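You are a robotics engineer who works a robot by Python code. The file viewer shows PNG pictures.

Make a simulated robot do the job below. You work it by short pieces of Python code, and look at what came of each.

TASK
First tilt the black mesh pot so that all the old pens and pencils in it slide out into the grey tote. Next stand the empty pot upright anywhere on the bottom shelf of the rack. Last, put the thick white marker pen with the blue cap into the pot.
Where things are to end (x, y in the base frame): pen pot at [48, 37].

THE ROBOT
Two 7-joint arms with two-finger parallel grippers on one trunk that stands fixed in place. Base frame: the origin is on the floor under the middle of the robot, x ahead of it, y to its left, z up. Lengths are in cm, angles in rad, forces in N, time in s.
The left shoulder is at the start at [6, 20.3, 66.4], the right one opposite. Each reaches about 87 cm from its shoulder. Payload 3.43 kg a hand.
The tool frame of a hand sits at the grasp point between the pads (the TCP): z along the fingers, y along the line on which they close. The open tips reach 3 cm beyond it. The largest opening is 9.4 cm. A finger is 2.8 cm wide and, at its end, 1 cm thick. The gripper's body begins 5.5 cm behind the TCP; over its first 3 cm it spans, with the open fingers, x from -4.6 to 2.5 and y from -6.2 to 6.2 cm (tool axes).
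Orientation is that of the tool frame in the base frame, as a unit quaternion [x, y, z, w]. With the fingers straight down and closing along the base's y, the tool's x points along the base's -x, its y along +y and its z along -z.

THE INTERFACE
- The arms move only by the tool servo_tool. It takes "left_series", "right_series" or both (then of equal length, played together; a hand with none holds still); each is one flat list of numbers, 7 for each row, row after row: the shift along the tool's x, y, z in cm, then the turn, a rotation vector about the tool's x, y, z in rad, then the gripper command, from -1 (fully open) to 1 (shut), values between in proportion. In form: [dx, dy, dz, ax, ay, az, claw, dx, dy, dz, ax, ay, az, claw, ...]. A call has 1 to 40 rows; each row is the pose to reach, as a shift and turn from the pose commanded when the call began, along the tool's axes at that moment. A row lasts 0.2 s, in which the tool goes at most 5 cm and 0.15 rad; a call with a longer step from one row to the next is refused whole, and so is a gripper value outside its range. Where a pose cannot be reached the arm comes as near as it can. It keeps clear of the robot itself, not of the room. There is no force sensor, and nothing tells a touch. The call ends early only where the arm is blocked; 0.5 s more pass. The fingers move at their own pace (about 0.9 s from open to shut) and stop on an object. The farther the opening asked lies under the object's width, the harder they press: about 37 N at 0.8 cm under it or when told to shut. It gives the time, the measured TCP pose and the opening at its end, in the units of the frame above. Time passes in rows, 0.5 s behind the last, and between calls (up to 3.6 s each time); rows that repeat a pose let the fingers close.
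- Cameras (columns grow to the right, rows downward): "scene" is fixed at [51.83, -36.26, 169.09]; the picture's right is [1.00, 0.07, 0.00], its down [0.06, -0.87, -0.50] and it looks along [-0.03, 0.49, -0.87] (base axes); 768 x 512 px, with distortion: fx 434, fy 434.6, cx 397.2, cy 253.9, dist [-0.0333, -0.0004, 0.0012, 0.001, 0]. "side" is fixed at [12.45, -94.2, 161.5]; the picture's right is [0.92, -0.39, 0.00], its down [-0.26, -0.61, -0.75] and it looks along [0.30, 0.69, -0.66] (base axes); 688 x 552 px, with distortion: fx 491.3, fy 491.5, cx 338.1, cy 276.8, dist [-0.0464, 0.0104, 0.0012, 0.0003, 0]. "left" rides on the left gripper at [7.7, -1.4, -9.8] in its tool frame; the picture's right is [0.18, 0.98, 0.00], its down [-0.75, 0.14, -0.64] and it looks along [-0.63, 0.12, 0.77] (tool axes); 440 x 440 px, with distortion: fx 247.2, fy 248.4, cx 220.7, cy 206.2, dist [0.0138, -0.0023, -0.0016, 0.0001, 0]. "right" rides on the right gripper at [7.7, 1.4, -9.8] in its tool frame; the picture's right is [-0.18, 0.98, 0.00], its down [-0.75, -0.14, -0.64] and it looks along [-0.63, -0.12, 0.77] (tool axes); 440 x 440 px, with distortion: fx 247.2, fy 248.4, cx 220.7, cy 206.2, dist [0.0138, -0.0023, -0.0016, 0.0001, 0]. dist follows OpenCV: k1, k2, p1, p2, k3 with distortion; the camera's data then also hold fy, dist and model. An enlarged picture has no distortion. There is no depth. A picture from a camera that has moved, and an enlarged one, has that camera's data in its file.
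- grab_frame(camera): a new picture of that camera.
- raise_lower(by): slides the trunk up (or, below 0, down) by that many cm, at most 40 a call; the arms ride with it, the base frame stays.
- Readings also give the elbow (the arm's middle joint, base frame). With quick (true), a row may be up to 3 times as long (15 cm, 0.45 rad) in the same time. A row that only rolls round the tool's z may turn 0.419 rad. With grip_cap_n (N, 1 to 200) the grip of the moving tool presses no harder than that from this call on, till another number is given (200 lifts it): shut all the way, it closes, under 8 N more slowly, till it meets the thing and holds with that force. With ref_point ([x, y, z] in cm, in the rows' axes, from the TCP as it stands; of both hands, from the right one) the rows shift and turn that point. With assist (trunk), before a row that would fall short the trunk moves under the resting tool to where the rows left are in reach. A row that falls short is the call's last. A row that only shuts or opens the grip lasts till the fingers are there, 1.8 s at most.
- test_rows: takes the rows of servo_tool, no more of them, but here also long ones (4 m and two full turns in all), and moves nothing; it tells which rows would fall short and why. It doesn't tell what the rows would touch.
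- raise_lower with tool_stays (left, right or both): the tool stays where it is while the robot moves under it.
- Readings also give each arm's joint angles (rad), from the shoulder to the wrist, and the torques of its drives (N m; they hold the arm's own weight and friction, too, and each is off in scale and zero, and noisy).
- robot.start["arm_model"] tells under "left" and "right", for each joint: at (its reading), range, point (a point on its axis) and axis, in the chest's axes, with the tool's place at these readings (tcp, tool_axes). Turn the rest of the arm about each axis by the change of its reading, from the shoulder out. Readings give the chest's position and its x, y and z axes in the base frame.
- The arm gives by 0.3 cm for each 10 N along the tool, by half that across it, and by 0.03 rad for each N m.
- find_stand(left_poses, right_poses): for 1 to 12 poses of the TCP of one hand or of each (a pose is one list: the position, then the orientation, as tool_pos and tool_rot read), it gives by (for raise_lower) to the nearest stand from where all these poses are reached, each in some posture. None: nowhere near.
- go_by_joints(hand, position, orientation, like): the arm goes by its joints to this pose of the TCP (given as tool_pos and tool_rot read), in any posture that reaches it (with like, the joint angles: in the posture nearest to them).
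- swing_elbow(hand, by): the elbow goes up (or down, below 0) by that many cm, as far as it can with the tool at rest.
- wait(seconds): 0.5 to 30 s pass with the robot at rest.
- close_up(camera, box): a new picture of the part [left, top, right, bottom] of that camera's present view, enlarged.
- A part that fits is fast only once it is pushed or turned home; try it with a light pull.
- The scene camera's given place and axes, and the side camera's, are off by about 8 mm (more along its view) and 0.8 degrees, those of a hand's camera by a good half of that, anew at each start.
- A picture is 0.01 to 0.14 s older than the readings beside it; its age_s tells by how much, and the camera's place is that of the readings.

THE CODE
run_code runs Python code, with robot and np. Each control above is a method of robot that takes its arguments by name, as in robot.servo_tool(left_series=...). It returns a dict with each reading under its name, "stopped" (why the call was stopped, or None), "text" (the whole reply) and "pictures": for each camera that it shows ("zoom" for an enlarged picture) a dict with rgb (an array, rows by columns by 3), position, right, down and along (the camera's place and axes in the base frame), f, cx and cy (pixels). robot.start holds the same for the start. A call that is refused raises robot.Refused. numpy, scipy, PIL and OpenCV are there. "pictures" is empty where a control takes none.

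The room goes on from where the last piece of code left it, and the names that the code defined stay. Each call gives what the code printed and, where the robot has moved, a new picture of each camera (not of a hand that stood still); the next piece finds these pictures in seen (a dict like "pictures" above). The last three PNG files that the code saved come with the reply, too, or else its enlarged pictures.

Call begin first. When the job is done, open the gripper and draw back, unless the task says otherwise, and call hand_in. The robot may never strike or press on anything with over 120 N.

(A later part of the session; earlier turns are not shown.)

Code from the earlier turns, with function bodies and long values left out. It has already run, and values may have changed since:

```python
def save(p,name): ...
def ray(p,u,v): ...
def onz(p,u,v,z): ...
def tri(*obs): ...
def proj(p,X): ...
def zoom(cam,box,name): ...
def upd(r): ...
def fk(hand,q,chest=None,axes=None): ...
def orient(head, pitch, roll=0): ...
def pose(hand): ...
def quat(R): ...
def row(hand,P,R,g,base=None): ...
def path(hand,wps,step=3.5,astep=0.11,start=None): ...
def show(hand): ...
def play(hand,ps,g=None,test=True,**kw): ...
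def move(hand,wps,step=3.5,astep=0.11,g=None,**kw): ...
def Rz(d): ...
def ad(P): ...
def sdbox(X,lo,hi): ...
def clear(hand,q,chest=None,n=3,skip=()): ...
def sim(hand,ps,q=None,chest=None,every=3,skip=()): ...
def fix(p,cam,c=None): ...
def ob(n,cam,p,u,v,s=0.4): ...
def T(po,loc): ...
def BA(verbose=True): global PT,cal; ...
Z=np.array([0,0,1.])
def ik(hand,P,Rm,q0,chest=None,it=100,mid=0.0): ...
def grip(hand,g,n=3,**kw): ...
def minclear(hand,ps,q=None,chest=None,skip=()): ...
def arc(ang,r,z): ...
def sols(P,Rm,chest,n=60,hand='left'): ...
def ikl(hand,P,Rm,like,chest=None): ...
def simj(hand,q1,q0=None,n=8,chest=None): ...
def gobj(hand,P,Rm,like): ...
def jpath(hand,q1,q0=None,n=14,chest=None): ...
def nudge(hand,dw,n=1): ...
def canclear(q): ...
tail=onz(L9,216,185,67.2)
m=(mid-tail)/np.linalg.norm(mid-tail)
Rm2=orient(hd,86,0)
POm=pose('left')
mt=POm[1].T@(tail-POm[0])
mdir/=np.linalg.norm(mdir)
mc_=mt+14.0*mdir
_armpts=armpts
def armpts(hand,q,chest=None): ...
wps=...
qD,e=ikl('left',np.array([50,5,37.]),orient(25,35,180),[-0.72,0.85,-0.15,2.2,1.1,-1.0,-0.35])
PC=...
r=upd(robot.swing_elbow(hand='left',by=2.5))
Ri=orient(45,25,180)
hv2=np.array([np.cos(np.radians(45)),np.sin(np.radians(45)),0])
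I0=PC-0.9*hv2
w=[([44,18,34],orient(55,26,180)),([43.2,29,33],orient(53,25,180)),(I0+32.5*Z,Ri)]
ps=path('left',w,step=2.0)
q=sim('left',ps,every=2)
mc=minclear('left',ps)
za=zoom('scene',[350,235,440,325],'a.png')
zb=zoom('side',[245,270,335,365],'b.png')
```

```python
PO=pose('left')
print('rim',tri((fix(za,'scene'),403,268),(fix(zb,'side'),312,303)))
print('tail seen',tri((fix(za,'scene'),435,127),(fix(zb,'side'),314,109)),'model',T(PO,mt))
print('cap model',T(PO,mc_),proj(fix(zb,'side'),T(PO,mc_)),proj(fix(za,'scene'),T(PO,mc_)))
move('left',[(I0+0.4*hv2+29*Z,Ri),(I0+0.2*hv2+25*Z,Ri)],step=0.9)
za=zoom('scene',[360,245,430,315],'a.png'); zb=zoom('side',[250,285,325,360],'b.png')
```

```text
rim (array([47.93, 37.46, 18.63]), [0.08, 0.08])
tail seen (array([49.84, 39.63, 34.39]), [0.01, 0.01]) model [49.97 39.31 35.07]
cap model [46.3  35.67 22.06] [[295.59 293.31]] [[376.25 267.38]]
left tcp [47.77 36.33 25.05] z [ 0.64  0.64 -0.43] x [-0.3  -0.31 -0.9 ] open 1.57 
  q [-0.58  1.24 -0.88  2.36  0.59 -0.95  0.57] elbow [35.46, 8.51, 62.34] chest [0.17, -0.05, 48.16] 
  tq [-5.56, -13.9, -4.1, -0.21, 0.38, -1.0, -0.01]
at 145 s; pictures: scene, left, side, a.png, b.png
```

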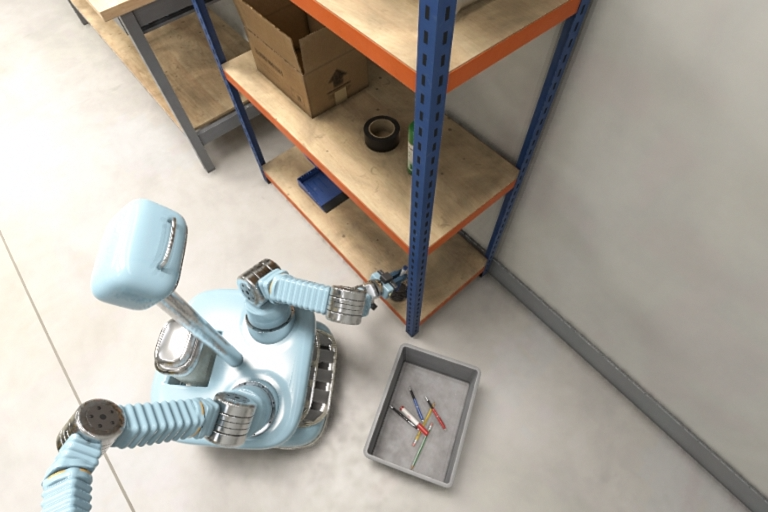

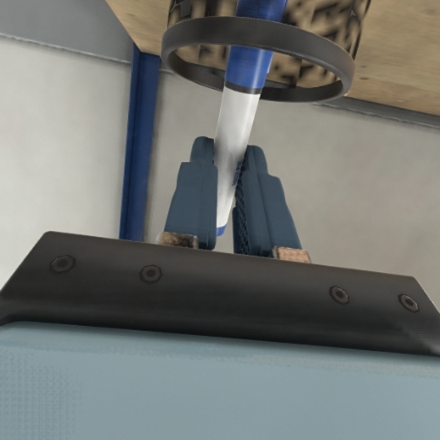

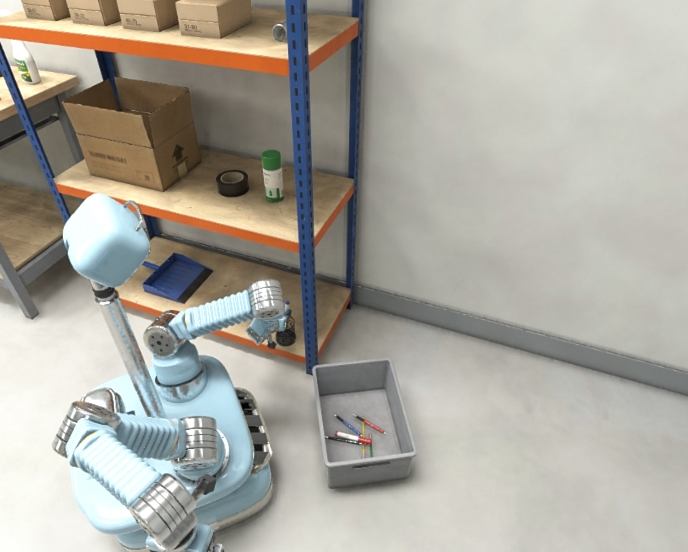

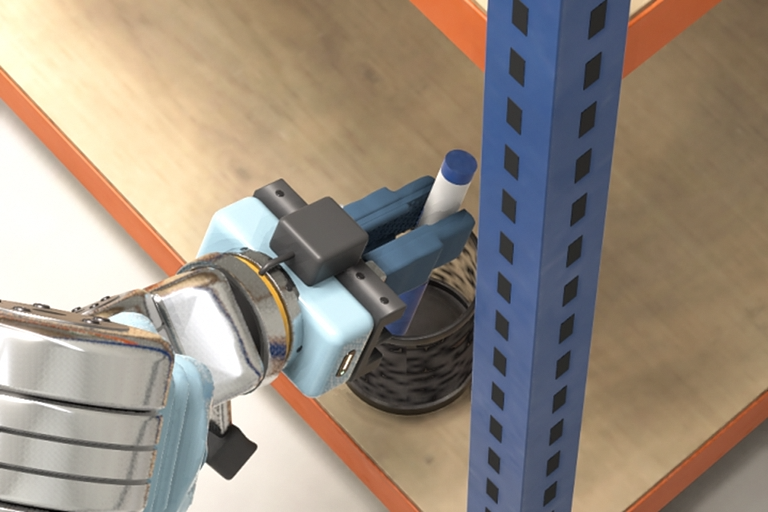

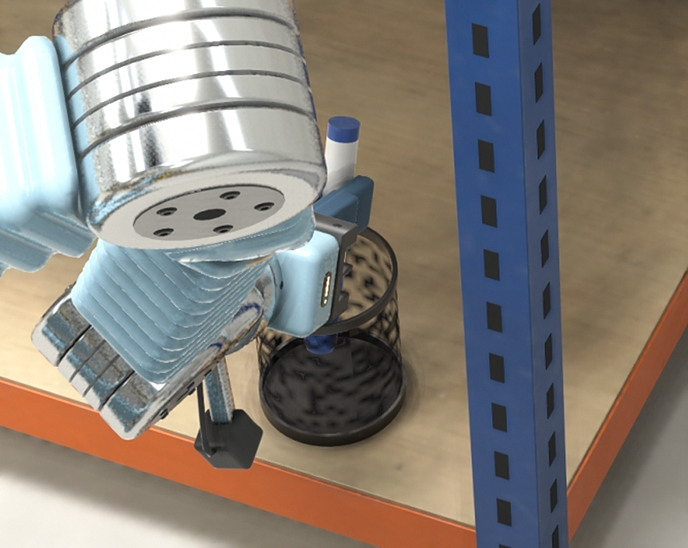

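```python
move('left',[(I0+20.8*Z,Ri)],step=0.7)
g1=robot.grab_frame(camera='left')['pictures']['left']; save(g1,'a.png')
grip('left',1-2*2.9/9.4,6)
upd(robot.wait(seconds=1))
za=zoom('scene',[360,245,430,315],'b.png'); zb=zoom('side',[250,285,325,360],'c.png')
```

```text
left tcp [47.2  36.7  20.94] z [ 0.64  0.64 -0.42] x [-0.3  -0.3  -0.91] open 1.57 
  q [-0.5   1.36 -0.82  2.29  0.63 -1.01  0.61] elbow [37.36, 8.82, 57.77] chest [0.18, -0.05, 48.16] 
  tq [-6.19, -13.52, -3.85, -0.13, 0.56, -0.86, -0.07]
None opening 2.85
at 150 s; pictures: scene, left, side, a.png, b.png, c.png
```

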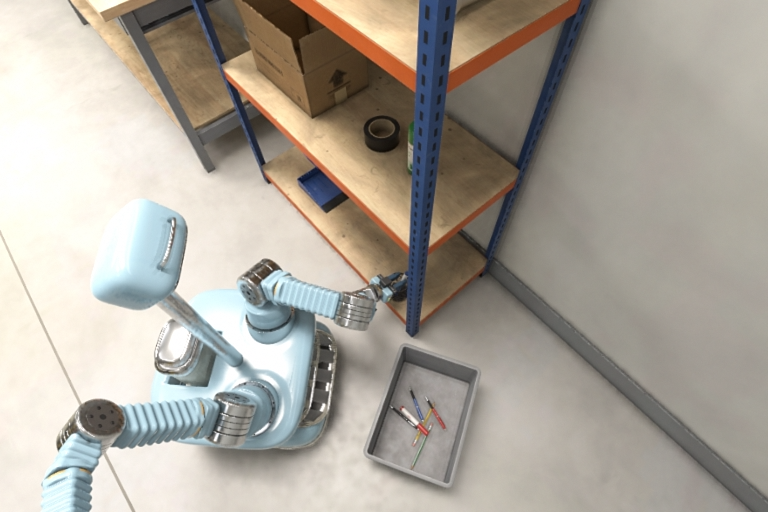

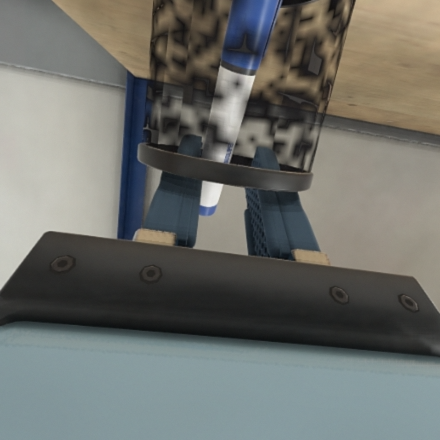

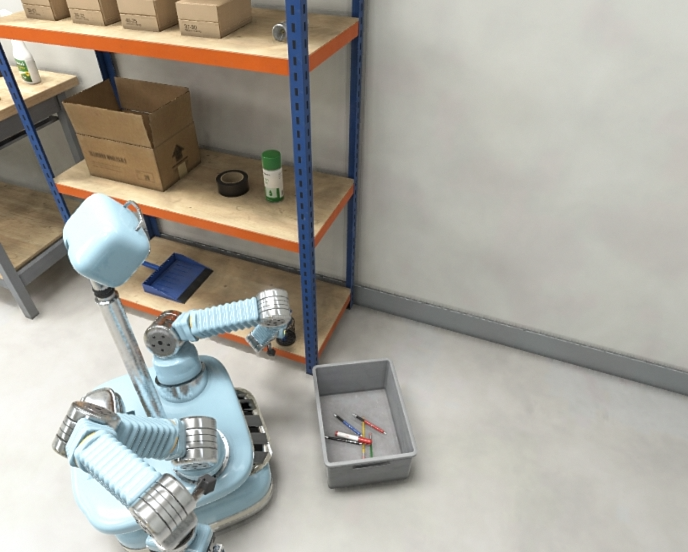

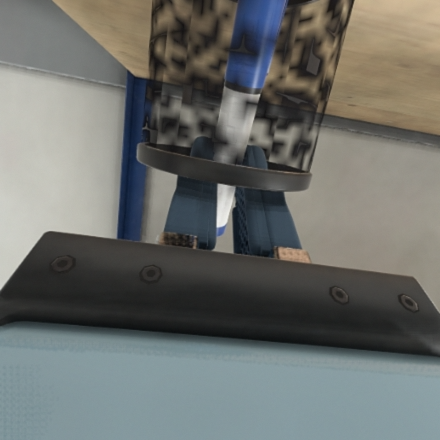

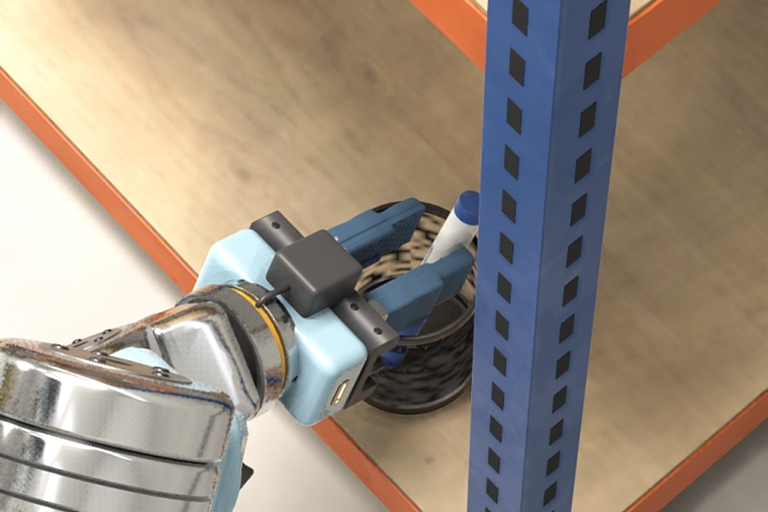

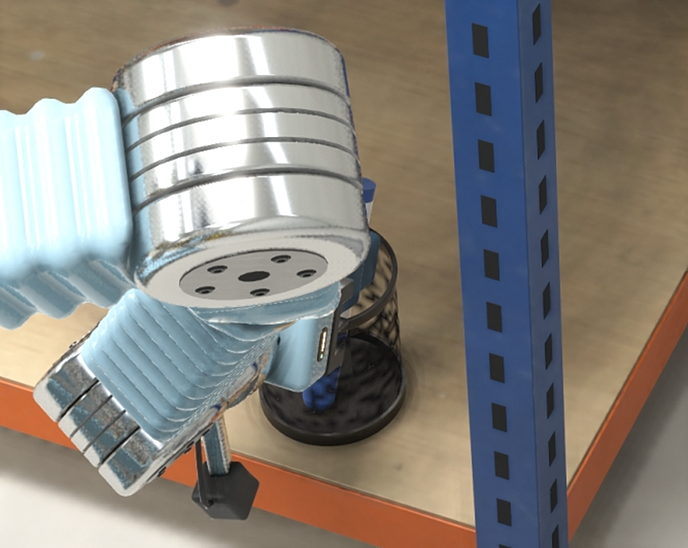

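```python
armpts=_armpts
p,R=pose('left')
ok=move('left',[(p-2*hv2+3*Z,Ri),(p-6*hv2+6*Z,Ri)],step=0.8)
ps=path('left',[([42,28,27],orient(48,25,180)),([42.5,18,30],orient(50,26,180)),([47,7,37],orient(25,35,180))],step=2.2)
mc=minclear('left',ps); print(mc)
if ok and mc[0]>2.5:
    if play('left',ps): grip('left',-1,4,grip_cap_n=200)
upd(robot.wait(seconds=2))
za=zoom('scene',[360,245,430,315],'a.png'); zb=zoom('side',[250,290,325,365],'b.png'); zc=zoom('scene',[350,335,500,495],'c.png')
```

```text
left tcp [42.89 32.22 26.78] z [ 0.64  0.64 -0.42] x [-0.3  -0.3  -0.91] open 2.85 
  q [-0.71  1.21 -0.81  2.52  0.72 -1.01  0.58] elbow [32.66, 5.35, 64.13] chest [0.17, -0.06, 48.16] 
  tq [-5.31, -12.39, -3.54, 0.22, 0.55, -0.85, -0.06]
(2.8, 'postF', 'fing')
left tcp [47.1   7.21 36.96] z [ 0.74  0.35 -0.58] x [-0.52 -0.25 -0.82] open 2.85 
  q [-1.26  0.84 -0.7   2.33  1.39 -0.63 -0.35] elbow [16.96, 3.49, 76.77] chest [0.06, -0.12, 48.37] 
  tq [-3.99, -11.86, -2.11, -3.41, -0.24, -1.05, 0.02]
None opening 9.42
at 159 s; pictures: scene, left, side, a.png, b.png, c.png
```

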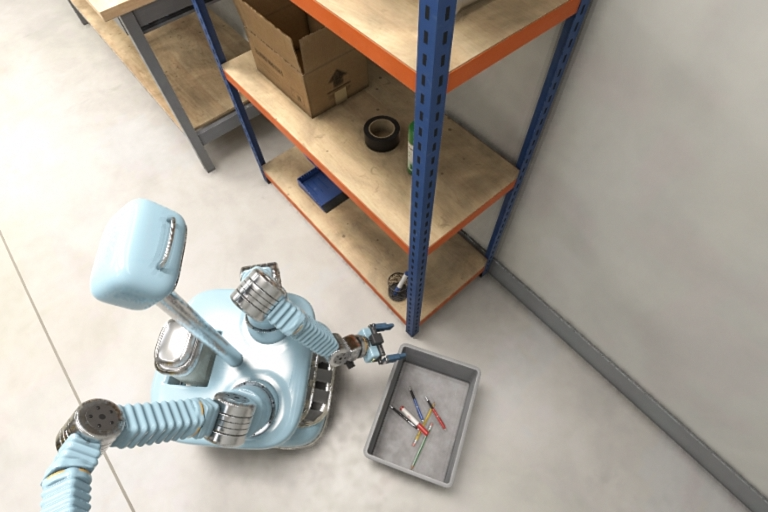

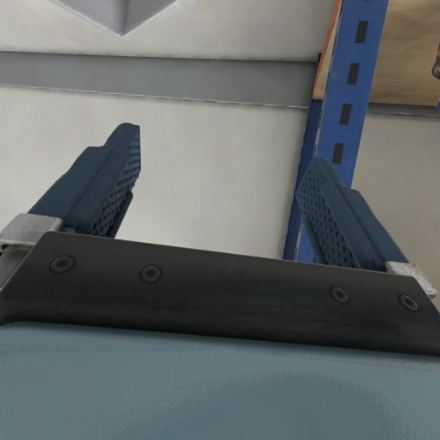

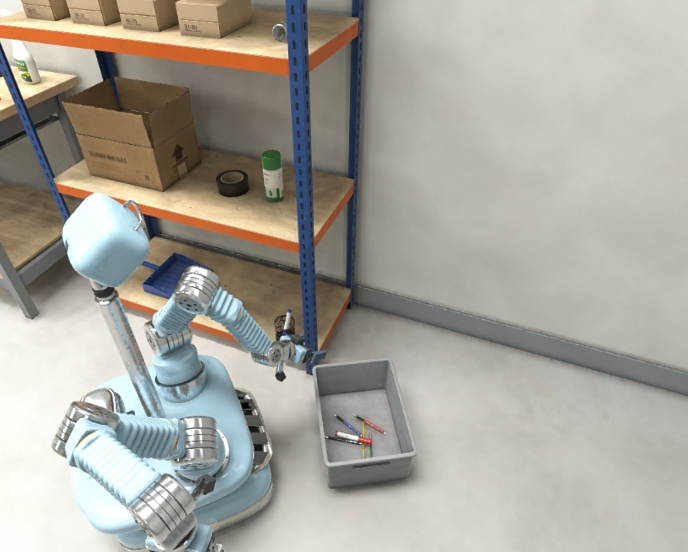

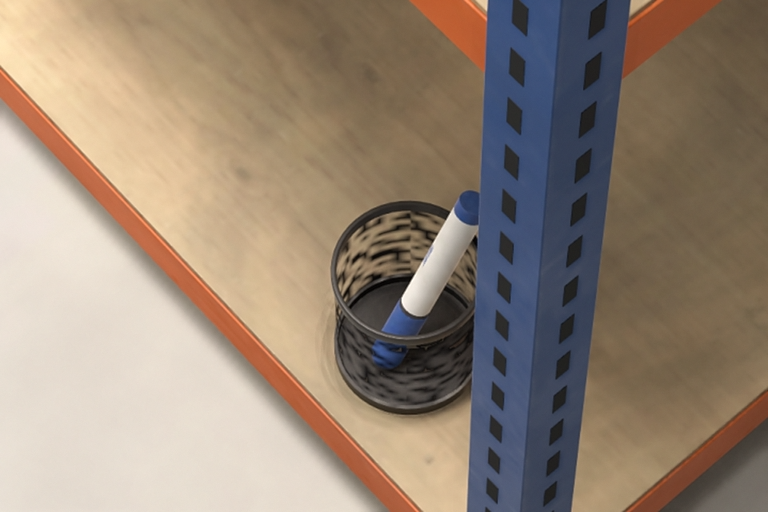

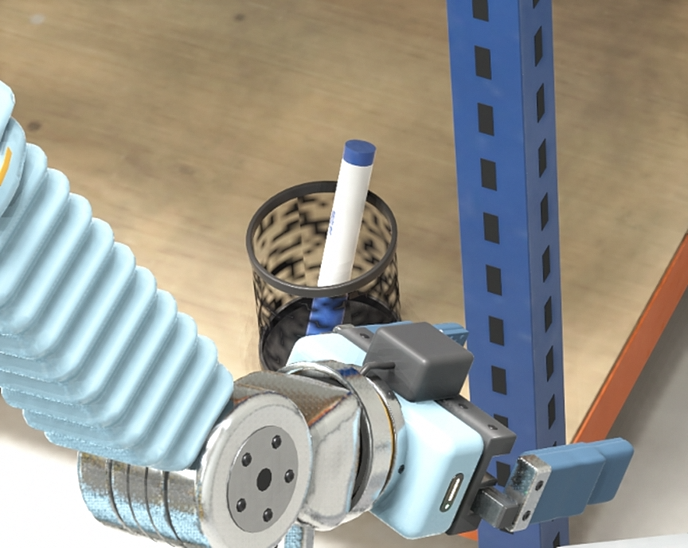

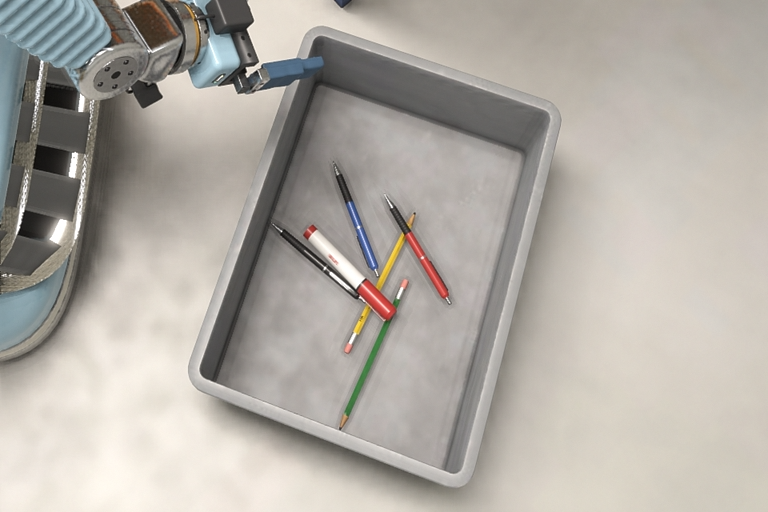

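Request:
hand_in()

```text
Handed in.
```

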